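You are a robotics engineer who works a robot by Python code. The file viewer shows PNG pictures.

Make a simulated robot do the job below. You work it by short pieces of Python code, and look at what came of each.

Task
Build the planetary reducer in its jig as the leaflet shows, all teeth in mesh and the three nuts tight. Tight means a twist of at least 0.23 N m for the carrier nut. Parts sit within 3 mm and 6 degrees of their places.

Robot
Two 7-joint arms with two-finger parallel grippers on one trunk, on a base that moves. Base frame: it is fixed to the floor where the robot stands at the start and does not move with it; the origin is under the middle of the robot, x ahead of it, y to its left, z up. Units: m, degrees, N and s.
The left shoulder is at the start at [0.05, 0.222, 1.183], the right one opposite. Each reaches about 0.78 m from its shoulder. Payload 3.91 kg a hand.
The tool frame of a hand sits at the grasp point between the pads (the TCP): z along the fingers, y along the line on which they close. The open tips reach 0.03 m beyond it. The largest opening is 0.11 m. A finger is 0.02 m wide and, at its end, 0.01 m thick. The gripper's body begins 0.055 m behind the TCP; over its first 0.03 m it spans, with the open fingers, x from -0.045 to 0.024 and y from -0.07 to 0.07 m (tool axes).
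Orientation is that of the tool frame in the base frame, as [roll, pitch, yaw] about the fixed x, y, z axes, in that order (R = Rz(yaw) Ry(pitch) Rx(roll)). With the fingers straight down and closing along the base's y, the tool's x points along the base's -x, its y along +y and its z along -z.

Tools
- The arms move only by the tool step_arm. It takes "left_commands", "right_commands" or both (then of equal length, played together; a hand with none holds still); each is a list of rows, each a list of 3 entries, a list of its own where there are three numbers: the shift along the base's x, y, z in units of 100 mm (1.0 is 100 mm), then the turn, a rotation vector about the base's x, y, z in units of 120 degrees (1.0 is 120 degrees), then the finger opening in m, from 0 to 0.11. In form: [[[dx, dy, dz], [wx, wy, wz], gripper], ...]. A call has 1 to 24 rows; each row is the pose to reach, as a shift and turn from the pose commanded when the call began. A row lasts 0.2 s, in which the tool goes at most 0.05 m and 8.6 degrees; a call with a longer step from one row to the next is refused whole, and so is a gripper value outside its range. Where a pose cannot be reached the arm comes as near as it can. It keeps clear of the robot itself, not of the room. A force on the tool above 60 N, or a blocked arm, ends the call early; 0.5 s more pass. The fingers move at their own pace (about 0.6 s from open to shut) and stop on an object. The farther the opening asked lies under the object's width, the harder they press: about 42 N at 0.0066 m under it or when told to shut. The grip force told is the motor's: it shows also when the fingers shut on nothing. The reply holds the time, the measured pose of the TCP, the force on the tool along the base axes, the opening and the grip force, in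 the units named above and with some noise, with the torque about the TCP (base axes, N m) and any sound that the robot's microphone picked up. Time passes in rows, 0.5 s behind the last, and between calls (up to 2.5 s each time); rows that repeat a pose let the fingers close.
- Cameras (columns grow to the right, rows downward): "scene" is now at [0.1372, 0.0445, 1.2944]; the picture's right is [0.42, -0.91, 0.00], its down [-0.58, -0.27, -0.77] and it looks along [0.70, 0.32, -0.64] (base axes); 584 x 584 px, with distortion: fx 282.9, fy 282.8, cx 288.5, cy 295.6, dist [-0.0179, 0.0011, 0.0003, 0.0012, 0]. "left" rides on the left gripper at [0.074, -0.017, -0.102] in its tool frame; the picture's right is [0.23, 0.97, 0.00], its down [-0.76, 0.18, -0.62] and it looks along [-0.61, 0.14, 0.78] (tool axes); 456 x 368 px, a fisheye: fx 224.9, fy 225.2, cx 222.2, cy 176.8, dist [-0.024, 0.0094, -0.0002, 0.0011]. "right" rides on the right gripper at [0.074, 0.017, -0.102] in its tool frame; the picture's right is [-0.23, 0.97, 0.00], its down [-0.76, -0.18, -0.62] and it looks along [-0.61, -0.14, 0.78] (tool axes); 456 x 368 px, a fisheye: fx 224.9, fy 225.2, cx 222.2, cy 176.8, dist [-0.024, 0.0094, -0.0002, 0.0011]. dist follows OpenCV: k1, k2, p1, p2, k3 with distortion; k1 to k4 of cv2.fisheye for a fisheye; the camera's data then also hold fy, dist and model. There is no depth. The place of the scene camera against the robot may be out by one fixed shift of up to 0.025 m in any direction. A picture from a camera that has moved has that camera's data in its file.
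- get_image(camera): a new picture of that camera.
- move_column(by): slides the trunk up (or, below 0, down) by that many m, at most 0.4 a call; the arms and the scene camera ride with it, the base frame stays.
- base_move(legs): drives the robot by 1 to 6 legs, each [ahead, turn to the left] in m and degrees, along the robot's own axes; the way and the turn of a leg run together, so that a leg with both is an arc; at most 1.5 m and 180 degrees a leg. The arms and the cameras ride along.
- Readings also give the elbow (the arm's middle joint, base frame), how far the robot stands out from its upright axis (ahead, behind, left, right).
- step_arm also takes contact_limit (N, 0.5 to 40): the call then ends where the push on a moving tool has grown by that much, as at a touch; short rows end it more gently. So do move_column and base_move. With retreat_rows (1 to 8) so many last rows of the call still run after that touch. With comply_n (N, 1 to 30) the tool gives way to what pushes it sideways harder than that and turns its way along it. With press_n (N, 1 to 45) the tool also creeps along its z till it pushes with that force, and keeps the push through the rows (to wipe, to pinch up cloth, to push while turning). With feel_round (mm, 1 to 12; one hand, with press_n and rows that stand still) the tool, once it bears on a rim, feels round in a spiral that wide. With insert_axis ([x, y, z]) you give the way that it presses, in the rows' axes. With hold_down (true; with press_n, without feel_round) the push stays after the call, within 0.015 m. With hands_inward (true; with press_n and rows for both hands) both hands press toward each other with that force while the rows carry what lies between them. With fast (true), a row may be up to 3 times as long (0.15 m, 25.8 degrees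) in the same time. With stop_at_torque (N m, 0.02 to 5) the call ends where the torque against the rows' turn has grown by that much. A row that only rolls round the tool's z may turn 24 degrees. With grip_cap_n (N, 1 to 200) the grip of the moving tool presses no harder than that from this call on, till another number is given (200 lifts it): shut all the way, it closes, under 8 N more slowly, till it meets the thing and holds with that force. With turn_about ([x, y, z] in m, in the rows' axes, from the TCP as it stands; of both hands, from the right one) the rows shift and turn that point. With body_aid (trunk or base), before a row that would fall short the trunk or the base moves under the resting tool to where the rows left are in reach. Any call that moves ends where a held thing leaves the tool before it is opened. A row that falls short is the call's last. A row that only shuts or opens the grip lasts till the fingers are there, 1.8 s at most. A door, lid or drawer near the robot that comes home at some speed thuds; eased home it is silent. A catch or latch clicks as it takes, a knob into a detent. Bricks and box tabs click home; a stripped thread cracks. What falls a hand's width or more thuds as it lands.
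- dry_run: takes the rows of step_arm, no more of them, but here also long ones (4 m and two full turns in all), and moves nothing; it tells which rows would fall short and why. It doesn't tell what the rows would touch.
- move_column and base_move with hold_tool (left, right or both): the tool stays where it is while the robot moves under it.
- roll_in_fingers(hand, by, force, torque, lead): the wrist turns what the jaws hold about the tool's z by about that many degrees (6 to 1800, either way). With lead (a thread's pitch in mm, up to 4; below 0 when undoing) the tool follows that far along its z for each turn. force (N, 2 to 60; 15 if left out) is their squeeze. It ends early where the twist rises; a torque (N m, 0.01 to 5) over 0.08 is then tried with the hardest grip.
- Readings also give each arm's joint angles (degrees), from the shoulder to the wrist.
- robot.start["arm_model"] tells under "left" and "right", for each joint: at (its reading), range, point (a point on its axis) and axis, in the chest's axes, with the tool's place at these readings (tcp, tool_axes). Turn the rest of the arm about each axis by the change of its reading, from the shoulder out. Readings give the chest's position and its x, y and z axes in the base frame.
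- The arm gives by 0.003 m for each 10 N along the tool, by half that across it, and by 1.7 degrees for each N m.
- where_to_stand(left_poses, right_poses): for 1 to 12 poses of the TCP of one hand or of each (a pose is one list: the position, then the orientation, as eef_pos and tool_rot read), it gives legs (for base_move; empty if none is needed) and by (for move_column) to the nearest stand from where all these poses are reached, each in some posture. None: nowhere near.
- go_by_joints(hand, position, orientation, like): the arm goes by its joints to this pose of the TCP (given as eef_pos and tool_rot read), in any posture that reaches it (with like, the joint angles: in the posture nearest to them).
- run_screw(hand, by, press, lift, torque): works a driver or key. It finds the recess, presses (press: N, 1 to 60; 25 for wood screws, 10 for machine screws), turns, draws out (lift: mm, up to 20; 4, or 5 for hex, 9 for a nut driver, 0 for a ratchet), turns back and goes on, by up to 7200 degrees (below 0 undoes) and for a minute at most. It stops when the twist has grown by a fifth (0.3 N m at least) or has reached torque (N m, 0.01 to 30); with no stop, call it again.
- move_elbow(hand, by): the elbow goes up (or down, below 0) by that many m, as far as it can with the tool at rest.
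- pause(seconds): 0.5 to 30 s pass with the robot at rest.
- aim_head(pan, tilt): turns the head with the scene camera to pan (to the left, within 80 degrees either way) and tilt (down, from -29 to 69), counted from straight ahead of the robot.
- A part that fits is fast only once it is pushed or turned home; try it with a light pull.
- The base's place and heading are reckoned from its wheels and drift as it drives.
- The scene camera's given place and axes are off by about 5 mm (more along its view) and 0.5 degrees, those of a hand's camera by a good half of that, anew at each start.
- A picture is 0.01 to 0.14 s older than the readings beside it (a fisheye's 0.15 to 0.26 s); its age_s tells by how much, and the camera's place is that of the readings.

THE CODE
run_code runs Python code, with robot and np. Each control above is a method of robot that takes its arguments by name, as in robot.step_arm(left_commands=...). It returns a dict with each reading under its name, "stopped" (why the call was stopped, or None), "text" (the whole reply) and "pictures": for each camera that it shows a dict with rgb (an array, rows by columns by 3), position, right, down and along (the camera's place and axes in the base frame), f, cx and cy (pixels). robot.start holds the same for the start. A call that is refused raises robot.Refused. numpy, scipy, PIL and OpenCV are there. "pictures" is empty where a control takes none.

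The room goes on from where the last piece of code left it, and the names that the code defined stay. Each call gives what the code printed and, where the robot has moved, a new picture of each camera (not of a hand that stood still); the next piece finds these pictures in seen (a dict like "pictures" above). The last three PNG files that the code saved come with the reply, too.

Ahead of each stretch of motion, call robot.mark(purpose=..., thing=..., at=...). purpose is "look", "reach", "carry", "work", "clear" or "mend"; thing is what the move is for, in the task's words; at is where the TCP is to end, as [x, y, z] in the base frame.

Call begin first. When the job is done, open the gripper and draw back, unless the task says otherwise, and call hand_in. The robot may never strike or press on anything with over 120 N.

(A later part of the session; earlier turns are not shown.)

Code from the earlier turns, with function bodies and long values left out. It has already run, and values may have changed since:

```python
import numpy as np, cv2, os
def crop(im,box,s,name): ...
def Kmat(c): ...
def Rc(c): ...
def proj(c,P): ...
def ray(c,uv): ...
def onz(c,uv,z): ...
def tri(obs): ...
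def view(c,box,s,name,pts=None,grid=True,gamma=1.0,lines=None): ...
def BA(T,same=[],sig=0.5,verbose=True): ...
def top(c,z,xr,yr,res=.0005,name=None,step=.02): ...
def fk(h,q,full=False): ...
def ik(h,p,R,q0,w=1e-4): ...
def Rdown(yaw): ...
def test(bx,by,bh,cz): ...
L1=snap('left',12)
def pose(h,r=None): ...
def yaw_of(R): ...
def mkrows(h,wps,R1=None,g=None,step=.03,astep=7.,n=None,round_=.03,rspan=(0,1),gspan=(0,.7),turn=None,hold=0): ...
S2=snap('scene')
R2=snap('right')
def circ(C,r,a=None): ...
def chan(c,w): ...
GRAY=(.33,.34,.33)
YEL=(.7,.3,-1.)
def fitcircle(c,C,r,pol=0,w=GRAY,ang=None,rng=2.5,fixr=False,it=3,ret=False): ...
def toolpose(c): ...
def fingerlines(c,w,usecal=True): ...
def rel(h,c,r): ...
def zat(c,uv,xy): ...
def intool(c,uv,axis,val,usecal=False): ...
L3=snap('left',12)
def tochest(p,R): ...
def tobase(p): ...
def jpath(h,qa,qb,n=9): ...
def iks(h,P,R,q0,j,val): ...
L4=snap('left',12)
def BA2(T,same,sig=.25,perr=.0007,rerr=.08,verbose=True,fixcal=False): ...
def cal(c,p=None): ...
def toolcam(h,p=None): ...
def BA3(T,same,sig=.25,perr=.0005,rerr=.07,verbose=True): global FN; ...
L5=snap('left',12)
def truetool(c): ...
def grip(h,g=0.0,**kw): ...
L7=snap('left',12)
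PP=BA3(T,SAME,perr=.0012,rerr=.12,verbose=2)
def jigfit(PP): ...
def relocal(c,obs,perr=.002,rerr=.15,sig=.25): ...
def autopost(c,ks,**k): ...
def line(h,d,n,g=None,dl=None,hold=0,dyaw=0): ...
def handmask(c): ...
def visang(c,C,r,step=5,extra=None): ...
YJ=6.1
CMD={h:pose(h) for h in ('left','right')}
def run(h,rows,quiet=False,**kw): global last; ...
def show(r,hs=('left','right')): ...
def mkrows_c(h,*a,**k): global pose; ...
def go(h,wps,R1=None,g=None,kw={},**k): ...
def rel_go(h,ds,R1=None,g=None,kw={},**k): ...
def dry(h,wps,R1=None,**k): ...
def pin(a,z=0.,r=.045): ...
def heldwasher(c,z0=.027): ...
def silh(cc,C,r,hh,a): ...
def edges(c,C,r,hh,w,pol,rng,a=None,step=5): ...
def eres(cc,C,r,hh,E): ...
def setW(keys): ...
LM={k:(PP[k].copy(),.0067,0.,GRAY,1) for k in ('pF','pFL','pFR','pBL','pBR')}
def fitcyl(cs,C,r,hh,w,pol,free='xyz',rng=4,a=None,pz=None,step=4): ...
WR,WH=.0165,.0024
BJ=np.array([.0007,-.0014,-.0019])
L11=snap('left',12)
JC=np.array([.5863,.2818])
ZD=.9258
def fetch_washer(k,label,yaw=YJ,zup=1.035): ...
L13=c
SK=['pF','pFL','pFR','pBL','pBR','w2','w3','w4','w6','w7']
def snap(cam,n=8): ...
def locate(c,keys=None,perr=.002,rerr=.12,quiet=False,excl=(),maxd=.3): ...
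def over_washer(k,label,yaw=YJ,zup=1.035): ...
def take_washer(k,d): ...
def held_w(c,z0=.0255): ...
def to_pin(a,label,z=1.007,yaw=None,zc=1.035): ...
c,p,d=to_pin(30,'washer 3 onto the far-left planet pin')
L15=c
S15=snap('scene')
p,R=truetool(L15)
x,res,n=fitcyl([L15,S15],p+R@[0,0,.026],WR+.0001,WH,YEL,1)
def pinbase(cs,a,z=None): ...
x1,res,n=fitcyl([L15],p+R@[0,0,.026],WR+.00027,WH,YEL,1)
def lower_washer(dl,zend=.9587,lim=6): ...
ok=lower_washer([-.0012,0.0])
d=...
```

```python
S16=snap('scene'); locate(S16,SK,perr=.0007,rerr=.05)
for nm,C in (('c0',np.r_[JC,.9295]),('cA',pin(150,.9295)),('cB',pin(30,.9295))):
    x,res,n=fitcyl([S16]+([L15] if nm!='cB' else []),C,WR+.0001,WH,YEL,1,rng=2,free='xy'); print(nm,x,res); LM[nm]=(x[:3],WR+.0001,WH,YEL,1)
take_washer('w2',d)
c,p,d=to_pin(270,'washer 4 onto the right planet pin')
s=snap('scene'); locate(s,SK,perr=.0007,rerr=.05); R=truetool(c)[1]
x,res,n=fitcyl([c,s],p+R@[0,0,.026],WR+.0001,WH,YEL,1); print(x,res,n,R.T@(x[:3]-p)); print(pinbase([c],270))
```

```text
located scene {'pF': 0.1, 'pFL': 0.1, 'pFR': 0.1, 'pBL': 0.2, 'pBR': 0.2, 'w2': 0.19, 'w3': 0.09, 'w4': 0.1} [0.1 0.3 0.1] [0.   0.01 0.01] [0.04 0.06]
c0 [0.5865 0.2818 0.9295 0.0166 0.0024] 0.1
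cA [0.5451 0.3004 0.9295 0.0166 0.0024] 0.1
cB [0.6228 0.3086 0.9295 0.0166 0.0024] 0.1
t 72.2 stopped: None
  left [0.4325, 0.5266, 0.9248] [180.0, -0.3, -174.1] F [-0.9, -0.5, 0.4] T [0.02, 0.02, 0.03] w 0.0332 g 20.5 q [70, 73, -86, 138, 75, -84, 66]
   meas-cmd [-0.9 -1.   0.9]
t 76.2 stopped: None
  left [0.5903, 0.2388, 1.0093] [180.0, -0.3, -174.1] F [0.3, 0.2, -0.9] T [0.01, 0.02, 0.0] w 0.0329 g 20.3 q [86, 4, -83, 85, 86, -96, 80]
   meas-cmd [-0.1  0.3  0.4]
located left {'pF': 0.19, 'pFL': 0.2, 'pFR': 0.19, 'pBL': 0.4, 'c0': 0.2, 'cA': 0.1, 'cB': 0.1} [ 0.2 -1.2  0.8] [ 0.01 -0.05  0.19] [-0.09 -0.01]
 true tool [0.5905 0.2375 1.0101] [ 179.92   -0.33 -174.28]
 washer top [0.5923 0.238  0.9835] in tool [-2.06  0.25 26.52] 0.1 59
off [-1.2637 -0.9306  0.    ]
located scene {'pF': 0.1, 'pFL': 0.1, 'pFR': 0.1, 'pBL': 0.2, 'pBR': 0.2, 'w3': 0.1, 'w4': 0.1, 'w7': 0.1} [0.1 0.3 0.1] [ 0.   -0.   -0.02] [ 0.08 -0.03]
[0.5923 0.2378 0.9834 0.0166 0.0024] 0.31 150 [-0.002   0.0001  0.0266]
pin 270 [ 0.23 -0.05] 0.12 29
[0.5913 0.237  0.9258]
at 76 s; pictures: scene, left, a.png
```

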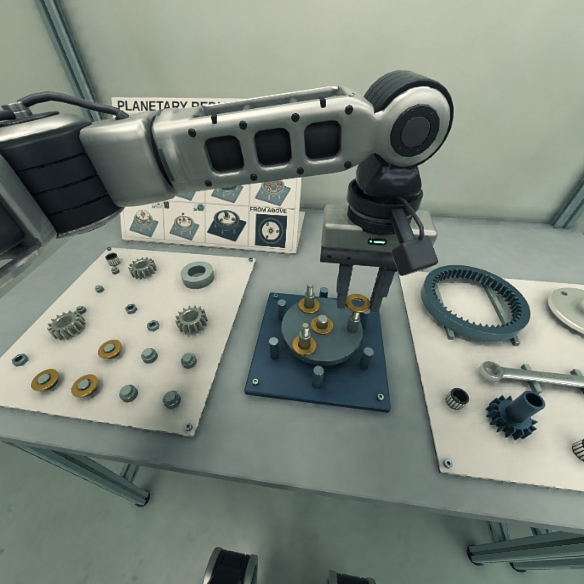

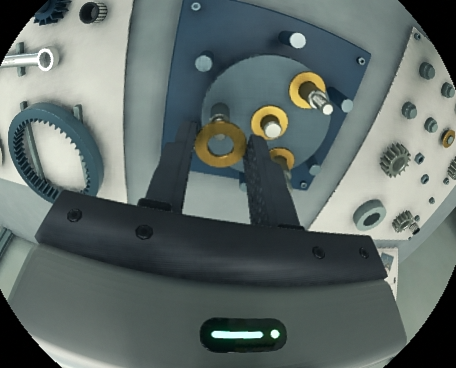

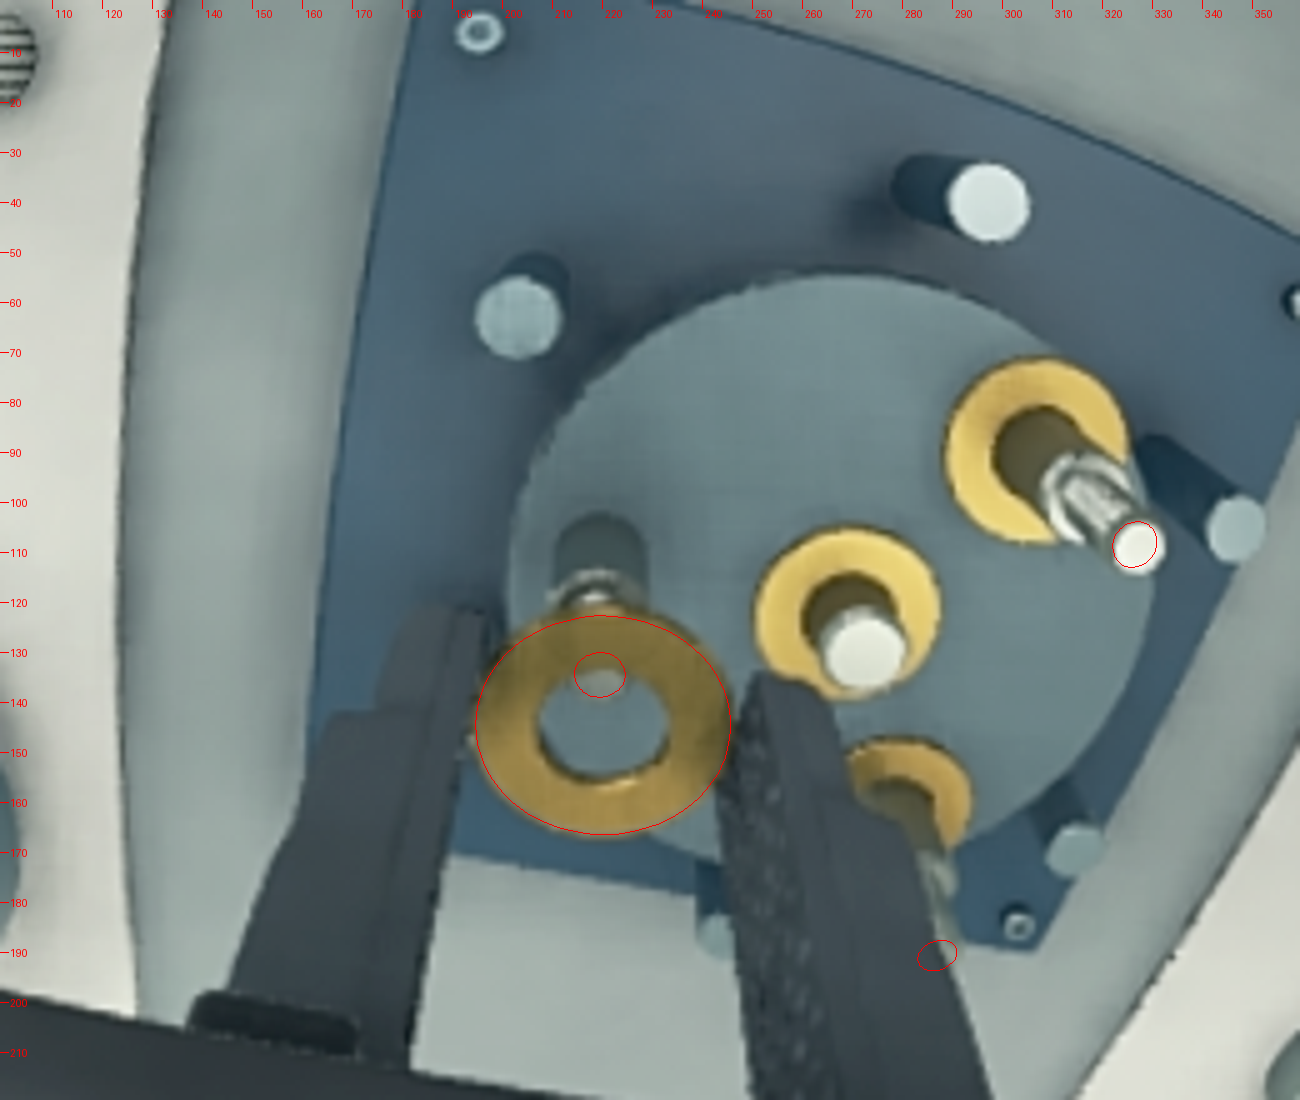

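```python
L17=c
ok=lower_washer([-.0010,-.0008],zend=.9612); print(ok)
for c_ in (L3,L5,L4): pass
view(L5,(355,155,400,200),16,'a.png',gamma=.7)
view(L13,(0,10,80,80),12,'c.png',gamma=.7)
print(L3['err'],L5['err'])
```

```text
t 78.7 stopped: None
  left [0.5893, 0.237, 0.9614] [179.9, -0.3, -174.3] F [1.5, 2.5, 0.6] T [0.08, -0.04, 0.03] w 0.0329 g 20.1 q [82, 4, -87, 85, 82, -92, 80]
   meas-cmd [-0.1 -0.7  0.6]
True
[-0.0012 -0.0003 -0.0022 -0.0001 -0.001  -0.0013] [ 0.0004 -0.0012  0.0023  0.0015  0.0017  0.0003]
at 79 s; pictures: scene, left, b.png, a.png, c.png
```

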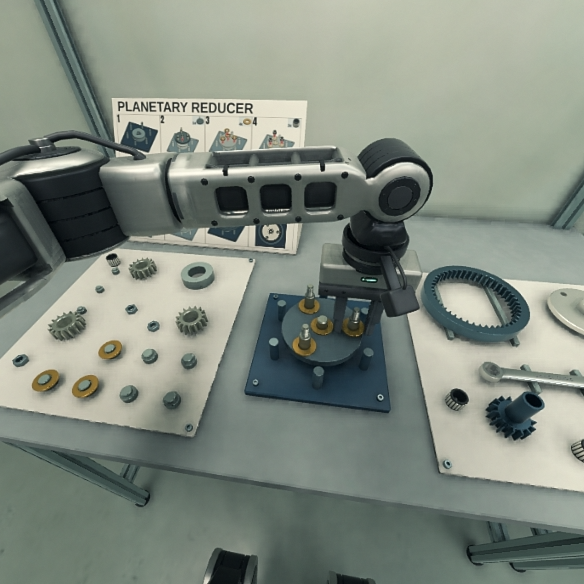

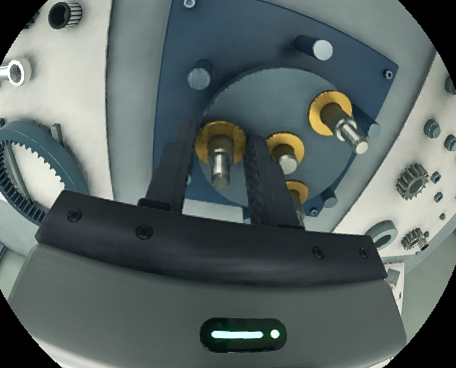

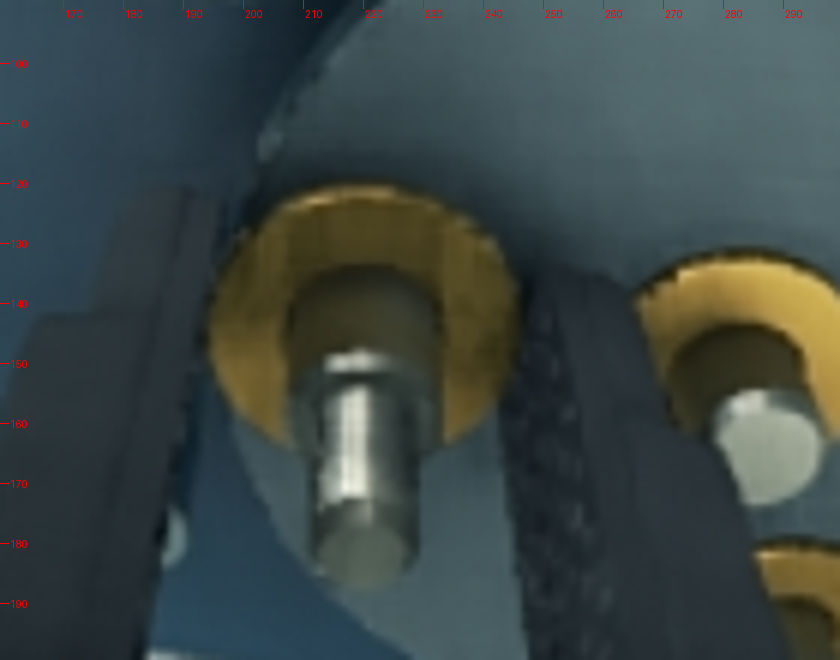

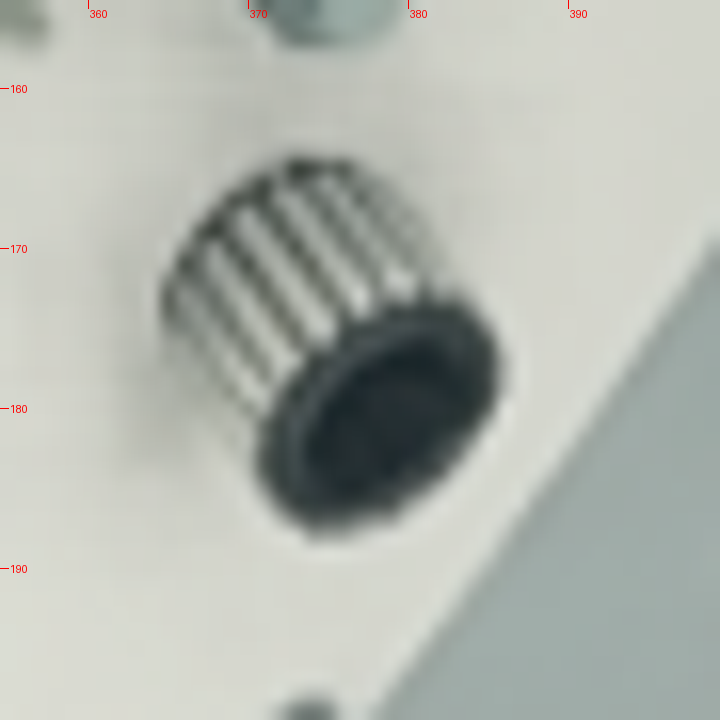

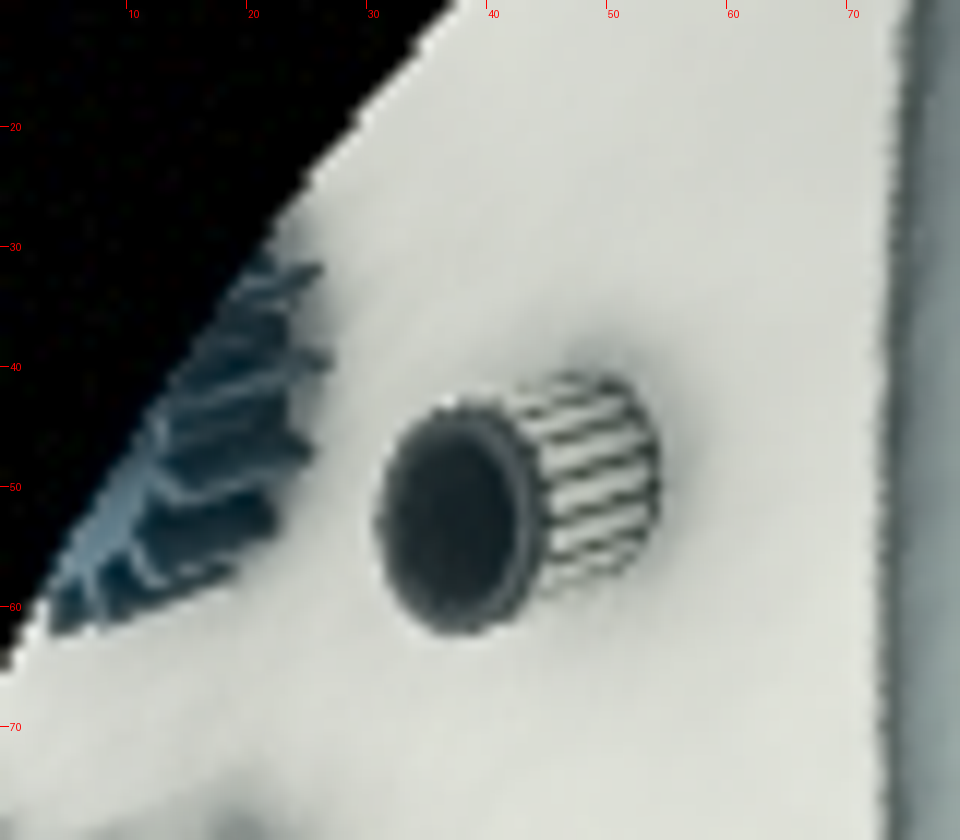

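```python
x3,res,n=fitcyl([L3,L5,L4,L1,S2],PP['B3'],.011,0,GRAY,-1,free='xyzr',rng=2); print(x3,res,n)
x1,res,n=fitcyl([L13,S2,R2,L7],onz(cal(S2),(460,394.5),x3[2])[0],x3[3],0,GRAY,-1,free='xyzr',rng=3); print(x1,res,n)
x2,res,n=fitcyl([R2],onz(cal(R2),(185,98),x1[2])[0],x3[3],0,GRAY,-1,free='xyr',rng=3); print(x2,res,n)
BR={'B3':x3,'B1':x1,'B2':x2}
robot.mark(purpose="clear",thing="washer 4",at=[0.59,0.237,1.03])
grip('left',.039,quiet=True)
p0=CMD['left'][0]; b=x3
robot.mark(purpose="reach",thing="needle bearing 1",at=[b[0],b[1],.922])
wps=[[p0[0],p0[1],1.045],[b[0]-.02,b[1]-.02,1.02],[b[0],b[1],.985],[b[0],b[1],.952]]
print(dry('left',wps,Rdown(YJ),step=.04))
r=go('left',wps,Rdown(YJ),g=.036,step=.038,round_=.025)
L18=snap('left',10)
view(L18,(0,0,456,240),3,'a.png',pts=proj(cal(L18),[PP[k] for k in PP]),lines=[proj(cal(L18),circ(x3[:3],x3[3]))])
```

```text
[0.687  0.7462 0.9034 0.0116 0.    ] 0.2 416
[0.5307 0.0865 0.9021 0.0114 0.    ] 0.21 285
[ 0.4985 -0.0553  0.9021  0.0108  0.    ] 0.09 87
every row is in reach
t 84.3 stopped: None
  left [0.6869, 0.7459, 0.9508] [179.9, -0.2, -174.0] F [-0.7, 0.3, -0.3] T [0.04, 0.0, -0.03] w 0.036 g 0.0 q [81, 44, -79, 43, 82, -89, -1]
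   meas-cmd [-0.1 -0.3 -1.2]
at 84 s; pictures: scene, left, a.png
```

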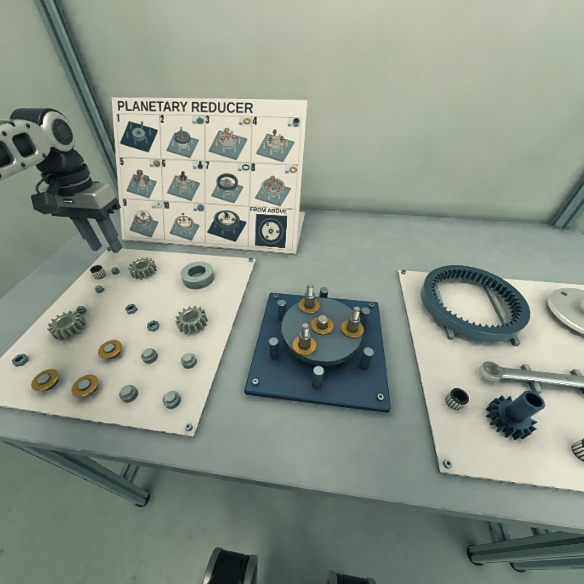

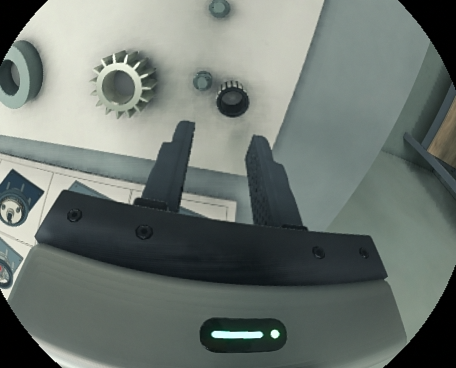

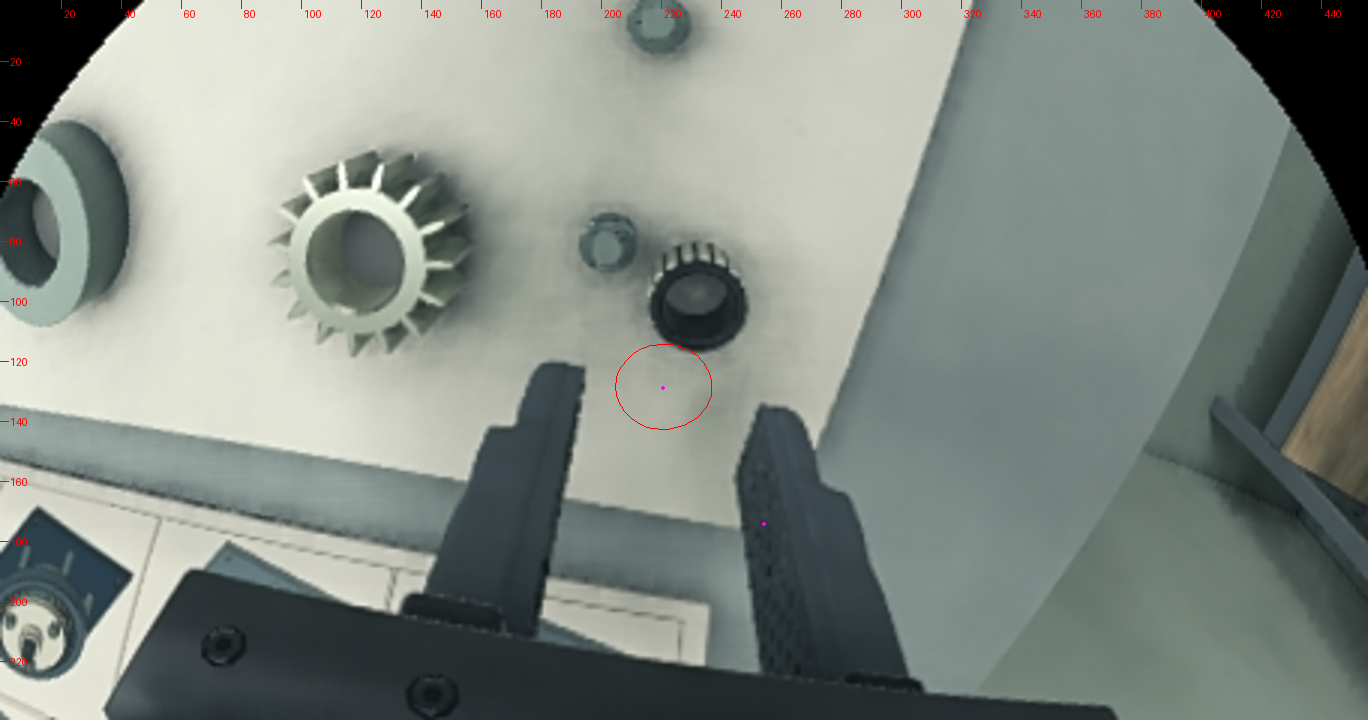

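```python
S18=snap('scene'); locate(S18,SK+['c0','cA','cB'],perr=.0007,rerr=.05)
# fixed things to locate the hand: nest ring, small pegs
nest,res,n=fitcyl([S18,L7,L11,L15],[.6831,.5439,.9047],.031,.018,GRAY,0,free='xy',rng=2); print('nest',nest,res)
pg3=tri([(cal(L3),(359.8,137.3)),(cal(L5),(376.3,152.8)),(cal(L4),(204.3,172.7)),(cal(S2),(114,267.8))]); pg2=tri([(cal(L3),(378.7,100.3)),(cal(L5),(398.7,112.5)),(cal(L4),(212,142.5))]); print(pg3,pg2)
print(onz(cal(L18),[(201.3,82.3),(219.3,8.5)],pg3[0][2]))
xb,res,n=fitcyl([L18],onz(cal(L18),(232.3,101.3),.9030)[0],.0116,0,GRAY,-1,free='xyr',rng=3); print(xb,res,n)
print(fitcyl([S18],xb[:3],.0116,0,GRAY,-1,free='xy',rng=3), fitcyl([S18,L18],xb[:3],.0116,0,GRAY,-1,free='xyzr',rng=3))
view(L18,(180,50,270,130),12,'a.png',gamma=.7); view(S18,(70,230,170,310),10,'b.png')
```

```text
located scene {'pF': 0.1, 'pFL': 0.1, 'pFR': 0.1, 'pBL': 0.1, 'pBR': 0.1, 'w3': 0.1, 'w4': 0.1, 'w7': 0.1, 'c0': 0.2, 'cA': 0.1, 'cB': 0.1} [-0.   0.3 -0.1] [ 0.02  0.   -0.01] [ 0.05 -0.03]
nest [0.6825 0.543  0.9047 0.031  0.018 ] 0.2
(array([0.6606, 0.722 , 0.8939]), [array([-0. , -0.2]), array([-0.4,  0.3]), array([-0.1, -0.1]), array([-0.3, -0.1])]) (array([0.6061, 0.7172, 0.8933]), [array([ 0. , -0.1]), array([-0. ,  0.2]), array([ 0., -0.])])
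[[0.6606 0.7228 0.8939]
 [0.6068 0.7177 0.8939]]
[0.665  0.7471 0.903  0.0112 0.    ] 0.12 88
(array([0.6679, 0.7385, 0.903 , 0.0116, 0.    ]), 0.17, 46) (array([0.6669, 0.7481, 0.8972, 0.0116, 0.    ]), 0.2, 123)
at 84 s; pictures: a.png, b.png
```

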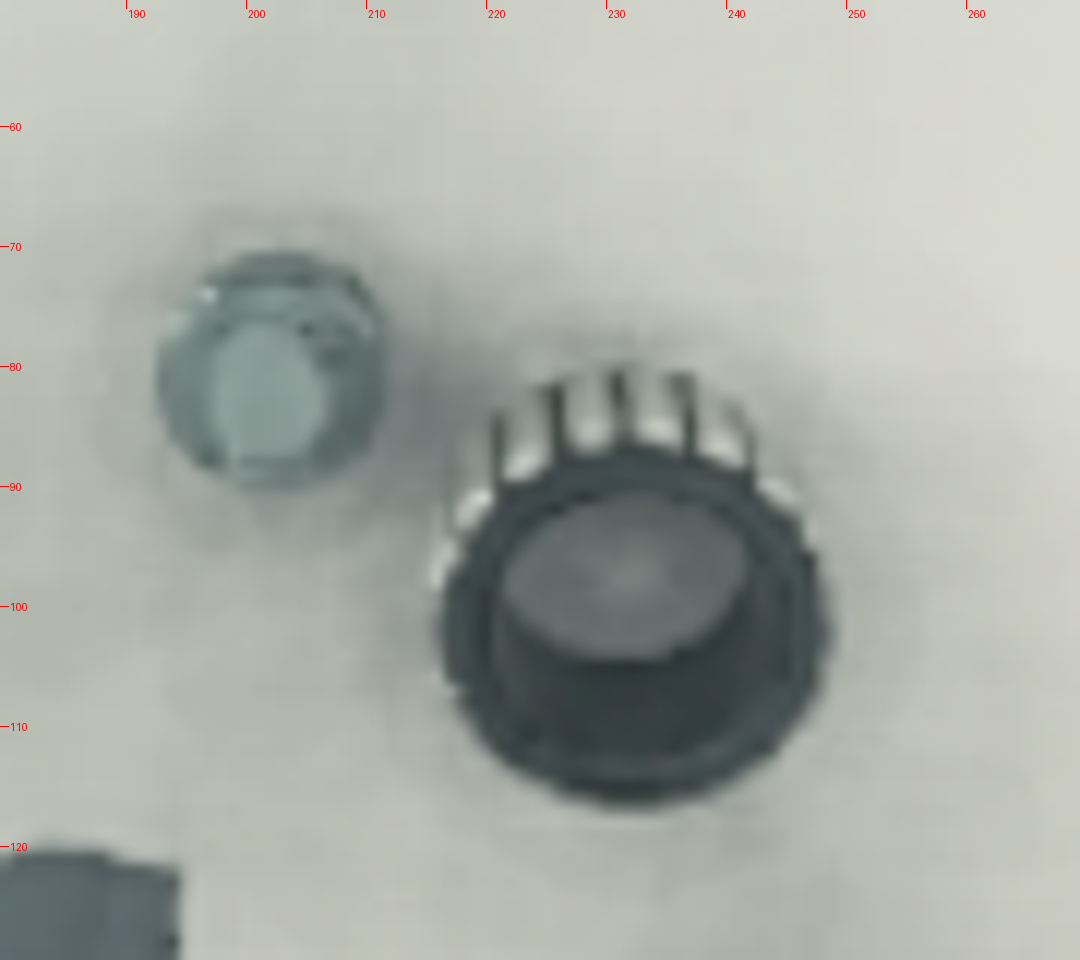

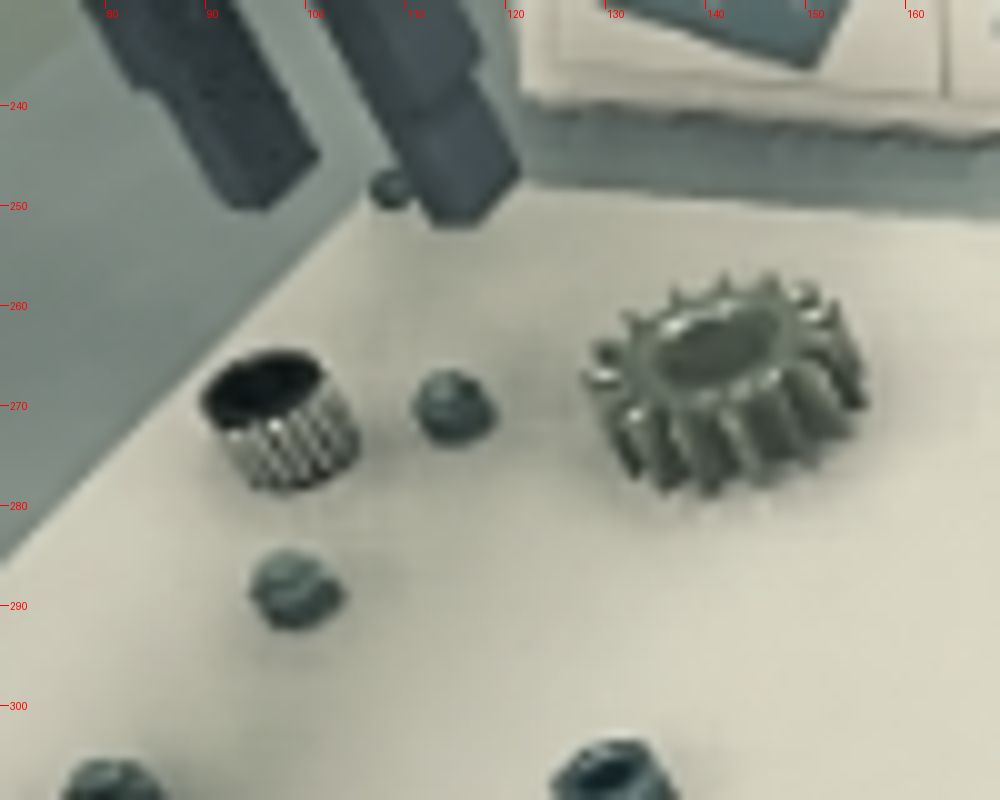

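```python
L19=snap('left',10)
print(proj(cal(S18),[xb[:3],pg3[0],pg2[0]]), tri([(cal(S18),(95.3,267.5)),(cal(L18),(232.3,101.3))]), onz(cal(S18),(95.3,267.5),.903))
print(np.abs(L19['rgbf']-L18['rgbf']).mean(), L19['position'],L18['position'])
view(L19,(180,50,270,130),8,'a.png',gamma=.7); view(S18,(70,230,170,310),10,'b.png',pts=proj(cal(S18),[xb[:3],pg3[0],pg2[0]]))
```

```text
[[103.4072 262.46  ]
 [114.2571 268.9223]
 [ 98.0064 287.173 ]] (array([0.6561, 0.7503, 0.9033]), [array([ 3.8, -2.7]), array([ 9.3, -9. ])]) [[0.6471 0.7522 0.903 ]]
1.1750865 [0.6161 0.722  1.0542] [0.6161 0.722  1.0542]
at 84 s; pictures: a.png, b.png
```

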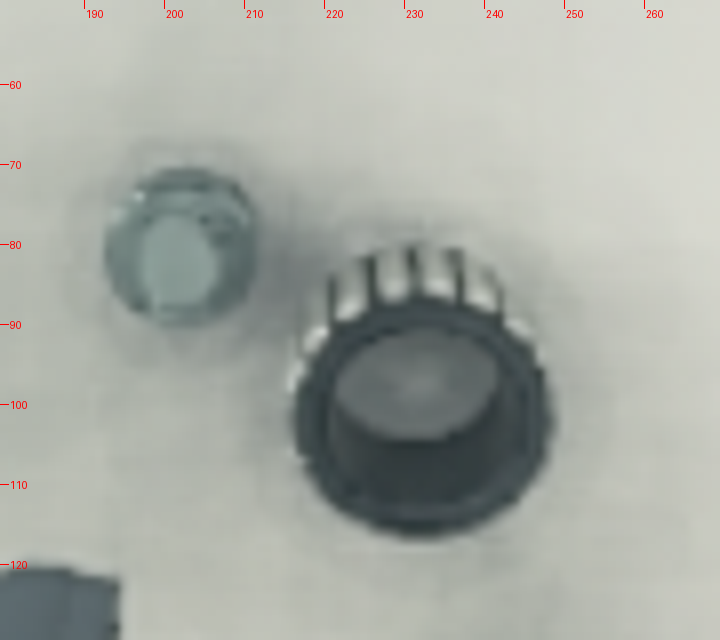

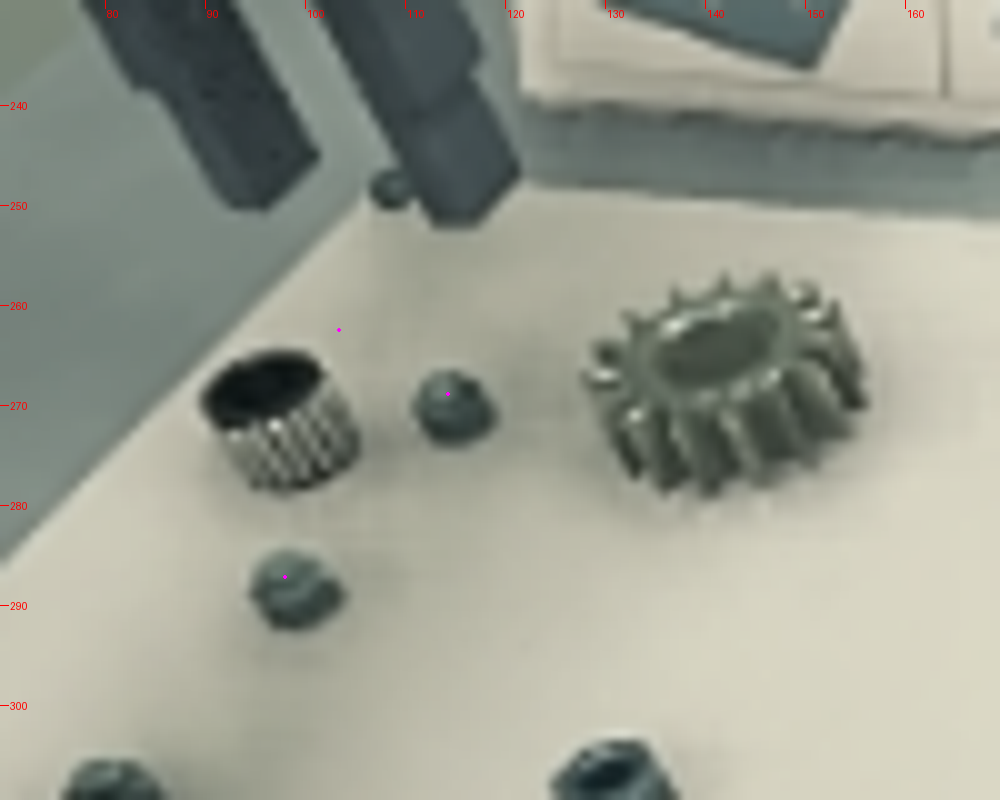

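```python
r=robot.pause(seconds=0.8); last=r; show(r,('left',))
L19=snap('left',10); S19=snap('scene'); locate(S19,SK+['c0','cA','cB'],perr=.0007,rerr=.05)
view(L19,(150,0,300,130),7,'a.png',gamma=.7); view(S19,(50,230,170,330),8,'b.png')
```

```text
t 85.1 stopped: None
  left [0.687, 0.7458, 0.951] [180.0, -0.2, -174.2] F [0.0, 0.7, 0.7] T [-0.02, 0.0, 0.01] w 0.036 g 0.0 q [81, 44, -79, 43, 82, -89, -1]
located scene {'pF': 0.1, 'pFL': 0.1, 'pFR': 0.1, 'pBL': 0.1, 'pBR': 0.1, 'w3': 0.1, 'w4': 0.1, 'w7': 0.1, 'c0': 0.2, 'cA': 0.1, 'cB': 0.1} [ 0.1  0.2 -0.1] [ 0.02  0.   -0.01] [ 0.04 -0.03]
at 85 s; pictures: scene, a.png, b.png
```

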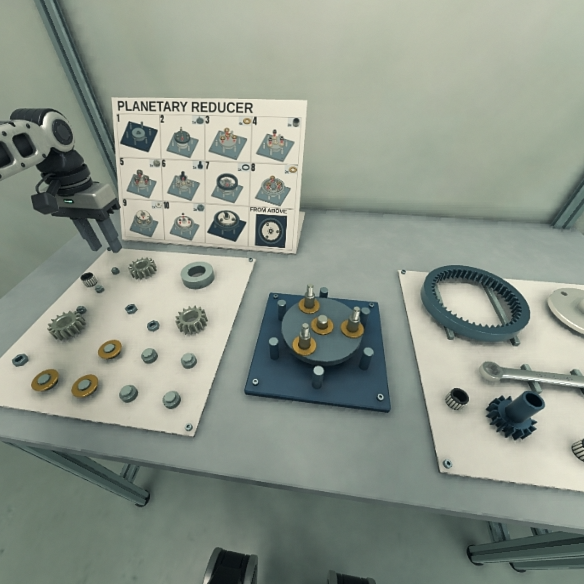

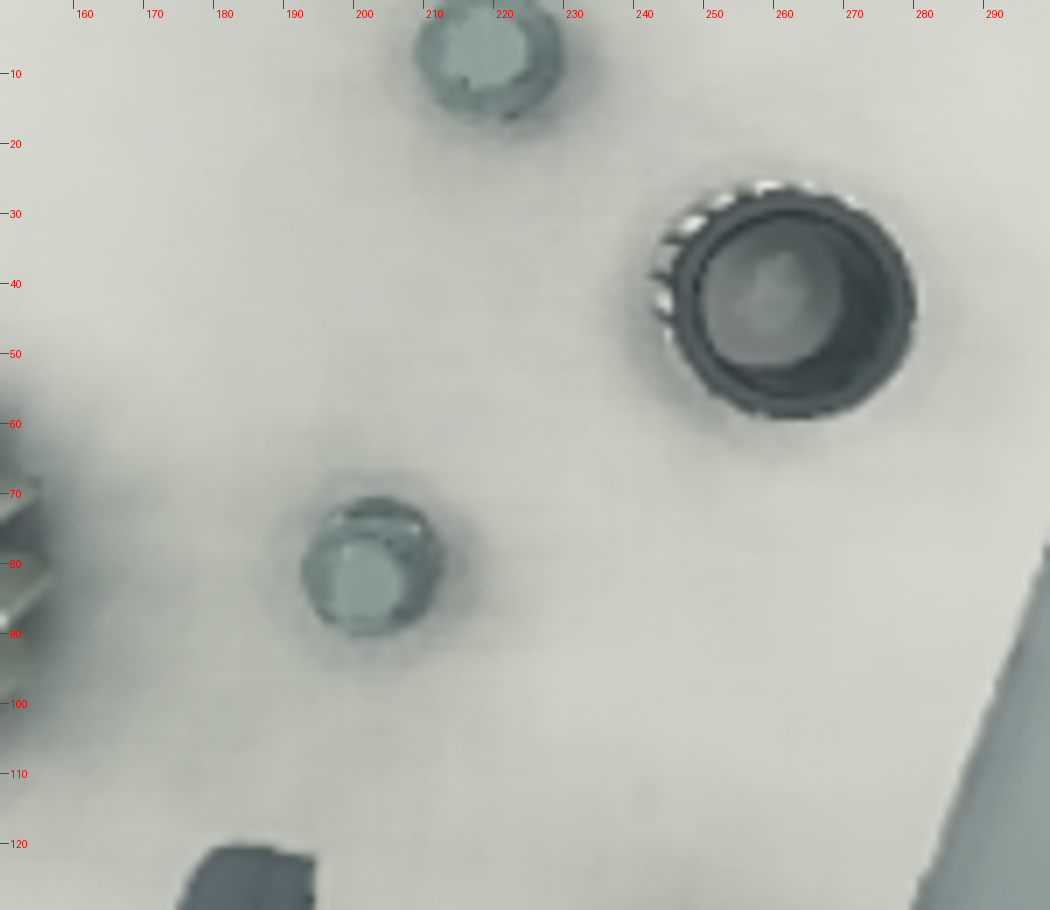

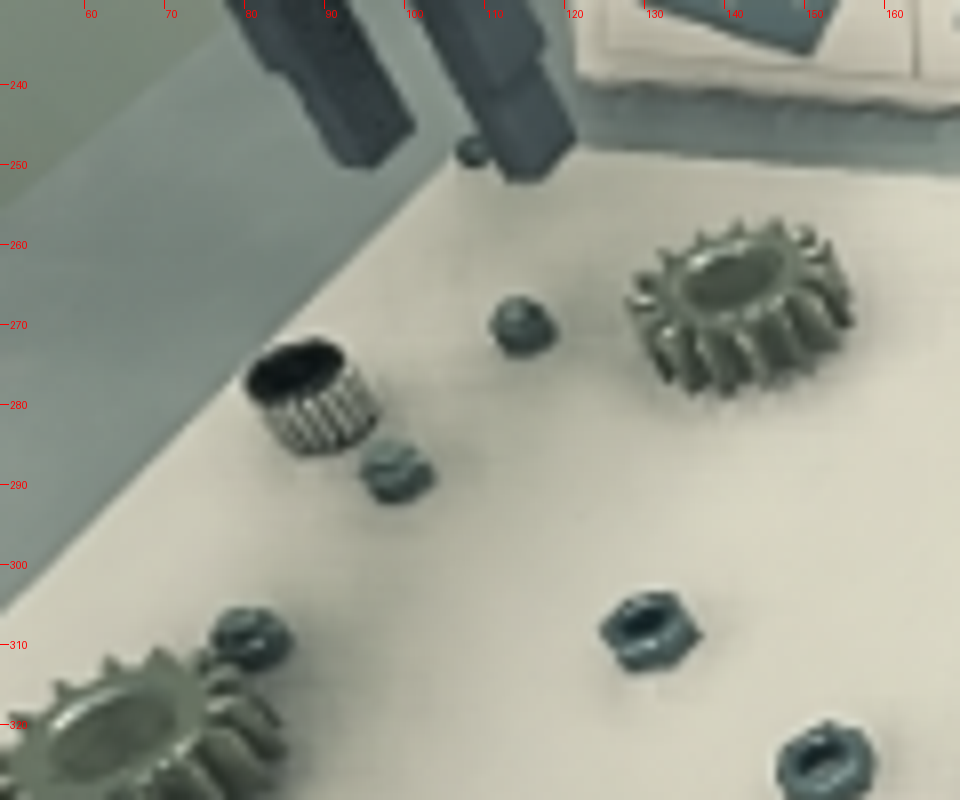

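```python
xb,res,n=fitcyl([L19],onz(cal(L19),(262.7,42.7),.9030)[0],.0116,0,GRAY,-1,free='xyr',rng=3); print(xb,res,n)
x2,res,n=fitcyl([S19,L19],xb[:3],.0114,0,GRAY,-1,free='xyzr',rng=3); print(x2,res,n, onz(cal(S19),(86,275.7),.903))
b=xb
robot.mark(purpose="reach",thing="needle bearing 1 at its new place",at=[b[0],b[1],.92])
r=go('left',[[b[0],b[1],.953],[b[0],b[1],.945]],Rdown(YJ),g=.036,step=.025,round_=.006)
L20=snap('left',10); p,R=truetool(L20)
xc,res,n=fitcyl([L20],b[:3],.0113,0,GRAY,-1,free='xyr',rng=5); print(xc,res,n,R.T@(xc[:3]-p))
print(fitcyl([L20,L19],b[:3],.0113,0,GRAY,-1,free='xyzr',rng=5))
print(onz(cal(L20),proj(cal(L20),pg3[0]),pg3[0][2]))
view(L20,(100,0,340,200),5,'a.png',gamma=.8,pts=proj(cal(L20),[pg3[0],pg2[0]]),lines=[proj(cal(L20),circ(xc[:3],xc[3]))])
```

```text
[0.6196 0.751  0.903  0.0113 0.    ] 0.11 87
[0.6197 0.7509 0.903  0.0113 0.    ] 0.2 177 [[0.6211 0.7523 0.903 ]]
t 86.3 stopped: None
  left [0.6181, 0.7499, 0.9458] [179.9, -0.1, -174.2] F [0.4, 0.5, 0.6] T [-0.01, -0.01, -0.02] w 0.036 g 0.0 q [78, 61, -80, 70, 85, -87, 8]
   meas-cmd [-1.5 -1.1  0.8]
[0.6143 0.7506 0.903  0.0112 0.    ] 0.2 88 [0.0037 0.001  0.0428]
(array([0.6198, 0.753 , 0.8912, 0.0122, 0.    ]), 0.25, 175)
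[[0.6606 0.722  0.8939]]
at 86 s; pictures: scene, left, a.png
```

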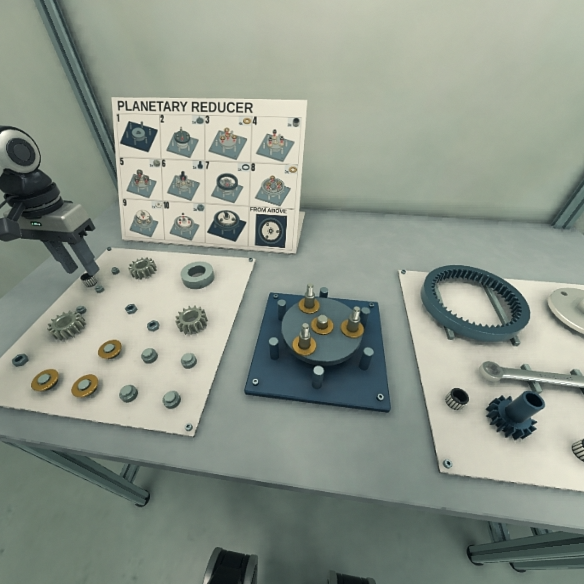

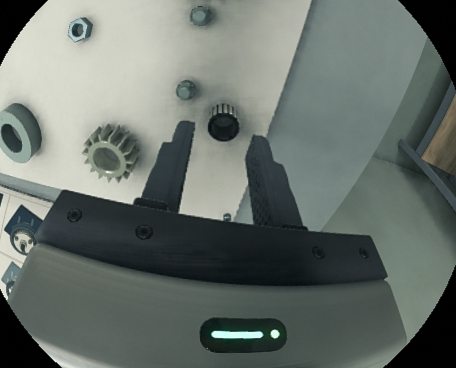

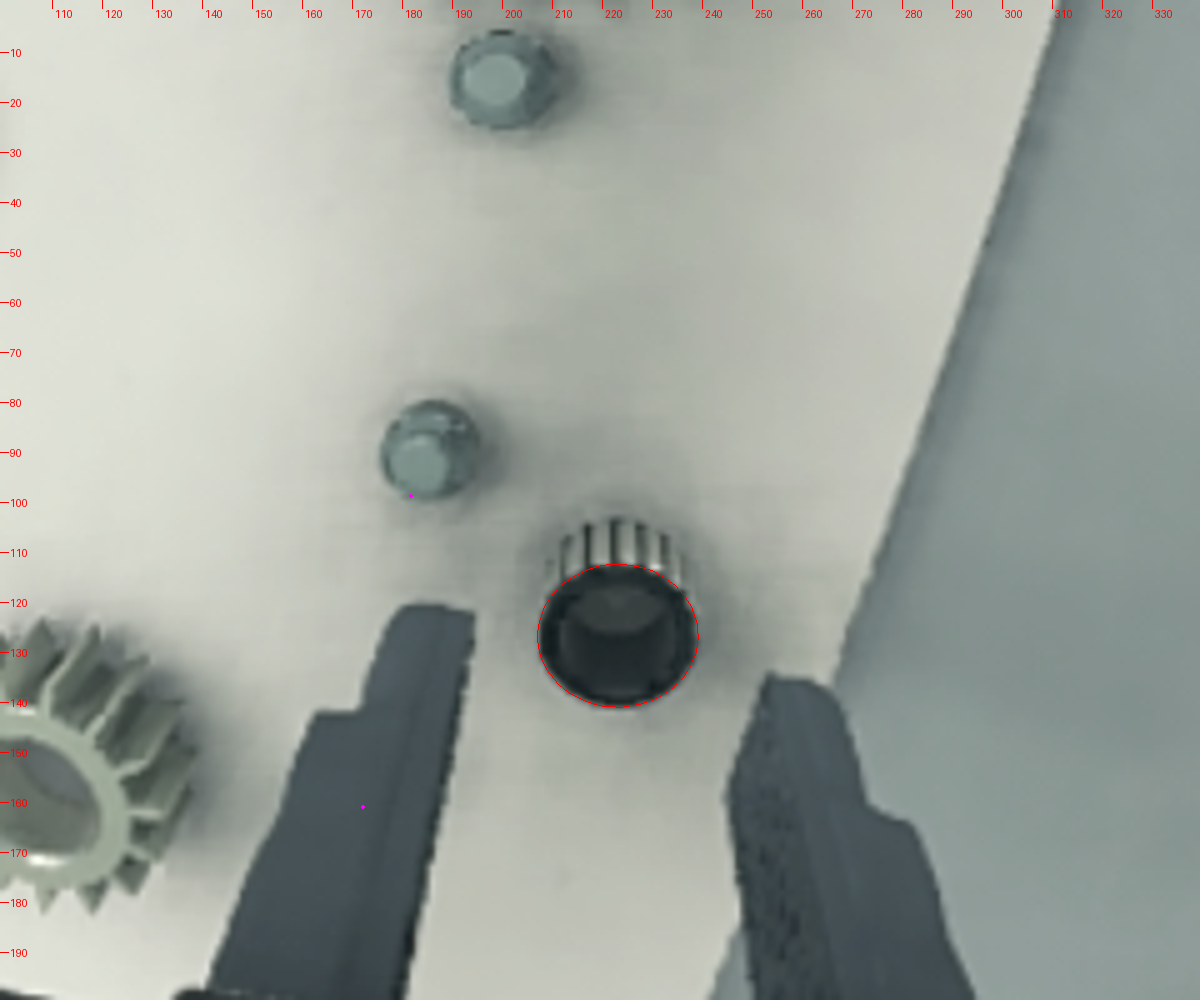

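```python
p=pose('left')[0]; d=np.r_[xb[:2]-p[:2],.9215-p[2]]; print(d)
r=run('left',line('left',[0,0,d[2]],4,dl=[d[0]*.7,d[1]*.7,0],g=.030),quiet=True)
r=grip('left',.0195); assert .021<r['left_width']<.025
L21=snap('left',8)
def held_b(c,z0=.018,r0=.0113,cs=[]):
    p,R=truetool(c); x,res,n=fitcyl([c]+cs,p+R@[0,0,z0],r0,0,GRAY,-1,free='xyz' if cs else 'xyr',rng=4)
    print(' bearing top',x[:4],'in tool',np.round(R.T@(x[:3]-p)*1000,2),res,n); return x[:3]
held_b(L21,last['left_eef_pos'][2]-.903)
t=pin(30,1.012)-BJ; p0=CMD['left'][0]
robot.mark(purpose="carry",thing="needle bearing 1 onto the far-left pin",at=[t[0],t[1],.966])
go('left',[[p0[0],p0[1],1.02],[t[0],t[1],1.04],t],None,step=.036,round_=.025,hold=1)
L22=snap('left',10); S22=snap('scene'); p,R=locate(L22); locate(S22,SK+['c0','cA'],perr=.0007,rerr=.05)
bc=held_b(L22)
view(L22,(160,80,290,190),9,'a.png',gamma=.7,lines=[proj(cal(L22),circ(bc,.0113))])
view(S22,(285,255,345,315),16,'b.png',gamma=.7,lines=[proj(cal(S22),circ(bc,.0113))])
view(L21,(160,80,290,190),9,'c.png',gamma=.7)
```

```text
[ 0.0015  0.0011 -0.0243]
t 88.4 stopped: None
  left [0.6209, 0.7504, 0.9218] [179.9, -0.1, -174.2] F [-0.2, -0.6, 0.2] T [-0.01, 0.0, -0.01] w 0.0231 g 21.0 q [75, 60, -81, 68, 84, -84, 8]
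   meas-cmd [ 0.2 -1.3  1.1]
 bearing top [0.6214 0.751  0.903  0.012 ] in tool [-0.59  0.56 18.8 ] 0.13 45
t 92.7 stopped: None
  left [0.6212, 0.3089, 1.0133] [179.9, -0.1, -174.0] F [-0.1, 0.0, -0.4] T [0.0, -0.04, 0.0] w 0.0231 g 20.9 q [87, 15, -82, 86, 87, -97, 71]
   meas-cmd [-0.8 -0.8 -0.6]
located left {'pFL': 0.11, 'pFR': 0.2, 'pBL': 0.2, 'pBR': 0.25, 'c0': 0.39, 'cA': 0.11, 'cB': 0.2} [ 0.1 -0.6  3.1] [ 0.07 -0.2   0.06] [-0.08  0.14]
 true tool [0.6213 0.3078 1.0163] [-179.97   -0.14 -174.17]
located scene {'pF': 0.1, 'pFL': 0.1, 'pFR': 0.1, 'pBL': 0.2, 'pBR': 0.2, 'w3': 0.1, 'w4': 0.1, 'w7': 0.1, 'c0': 0.2, 'cA': 0.1} [ 0.2  0.3 -0. ] [-0.    0.   -0.01] [ 0.03 -0.01]
 bearing top [0.6215 0.3082 0.9983 0.0119] in tool [-0.22  0.42 18.  ] 0.11 43
at 93 s; pictures: scene, left, a.png, b.png, c.png
```

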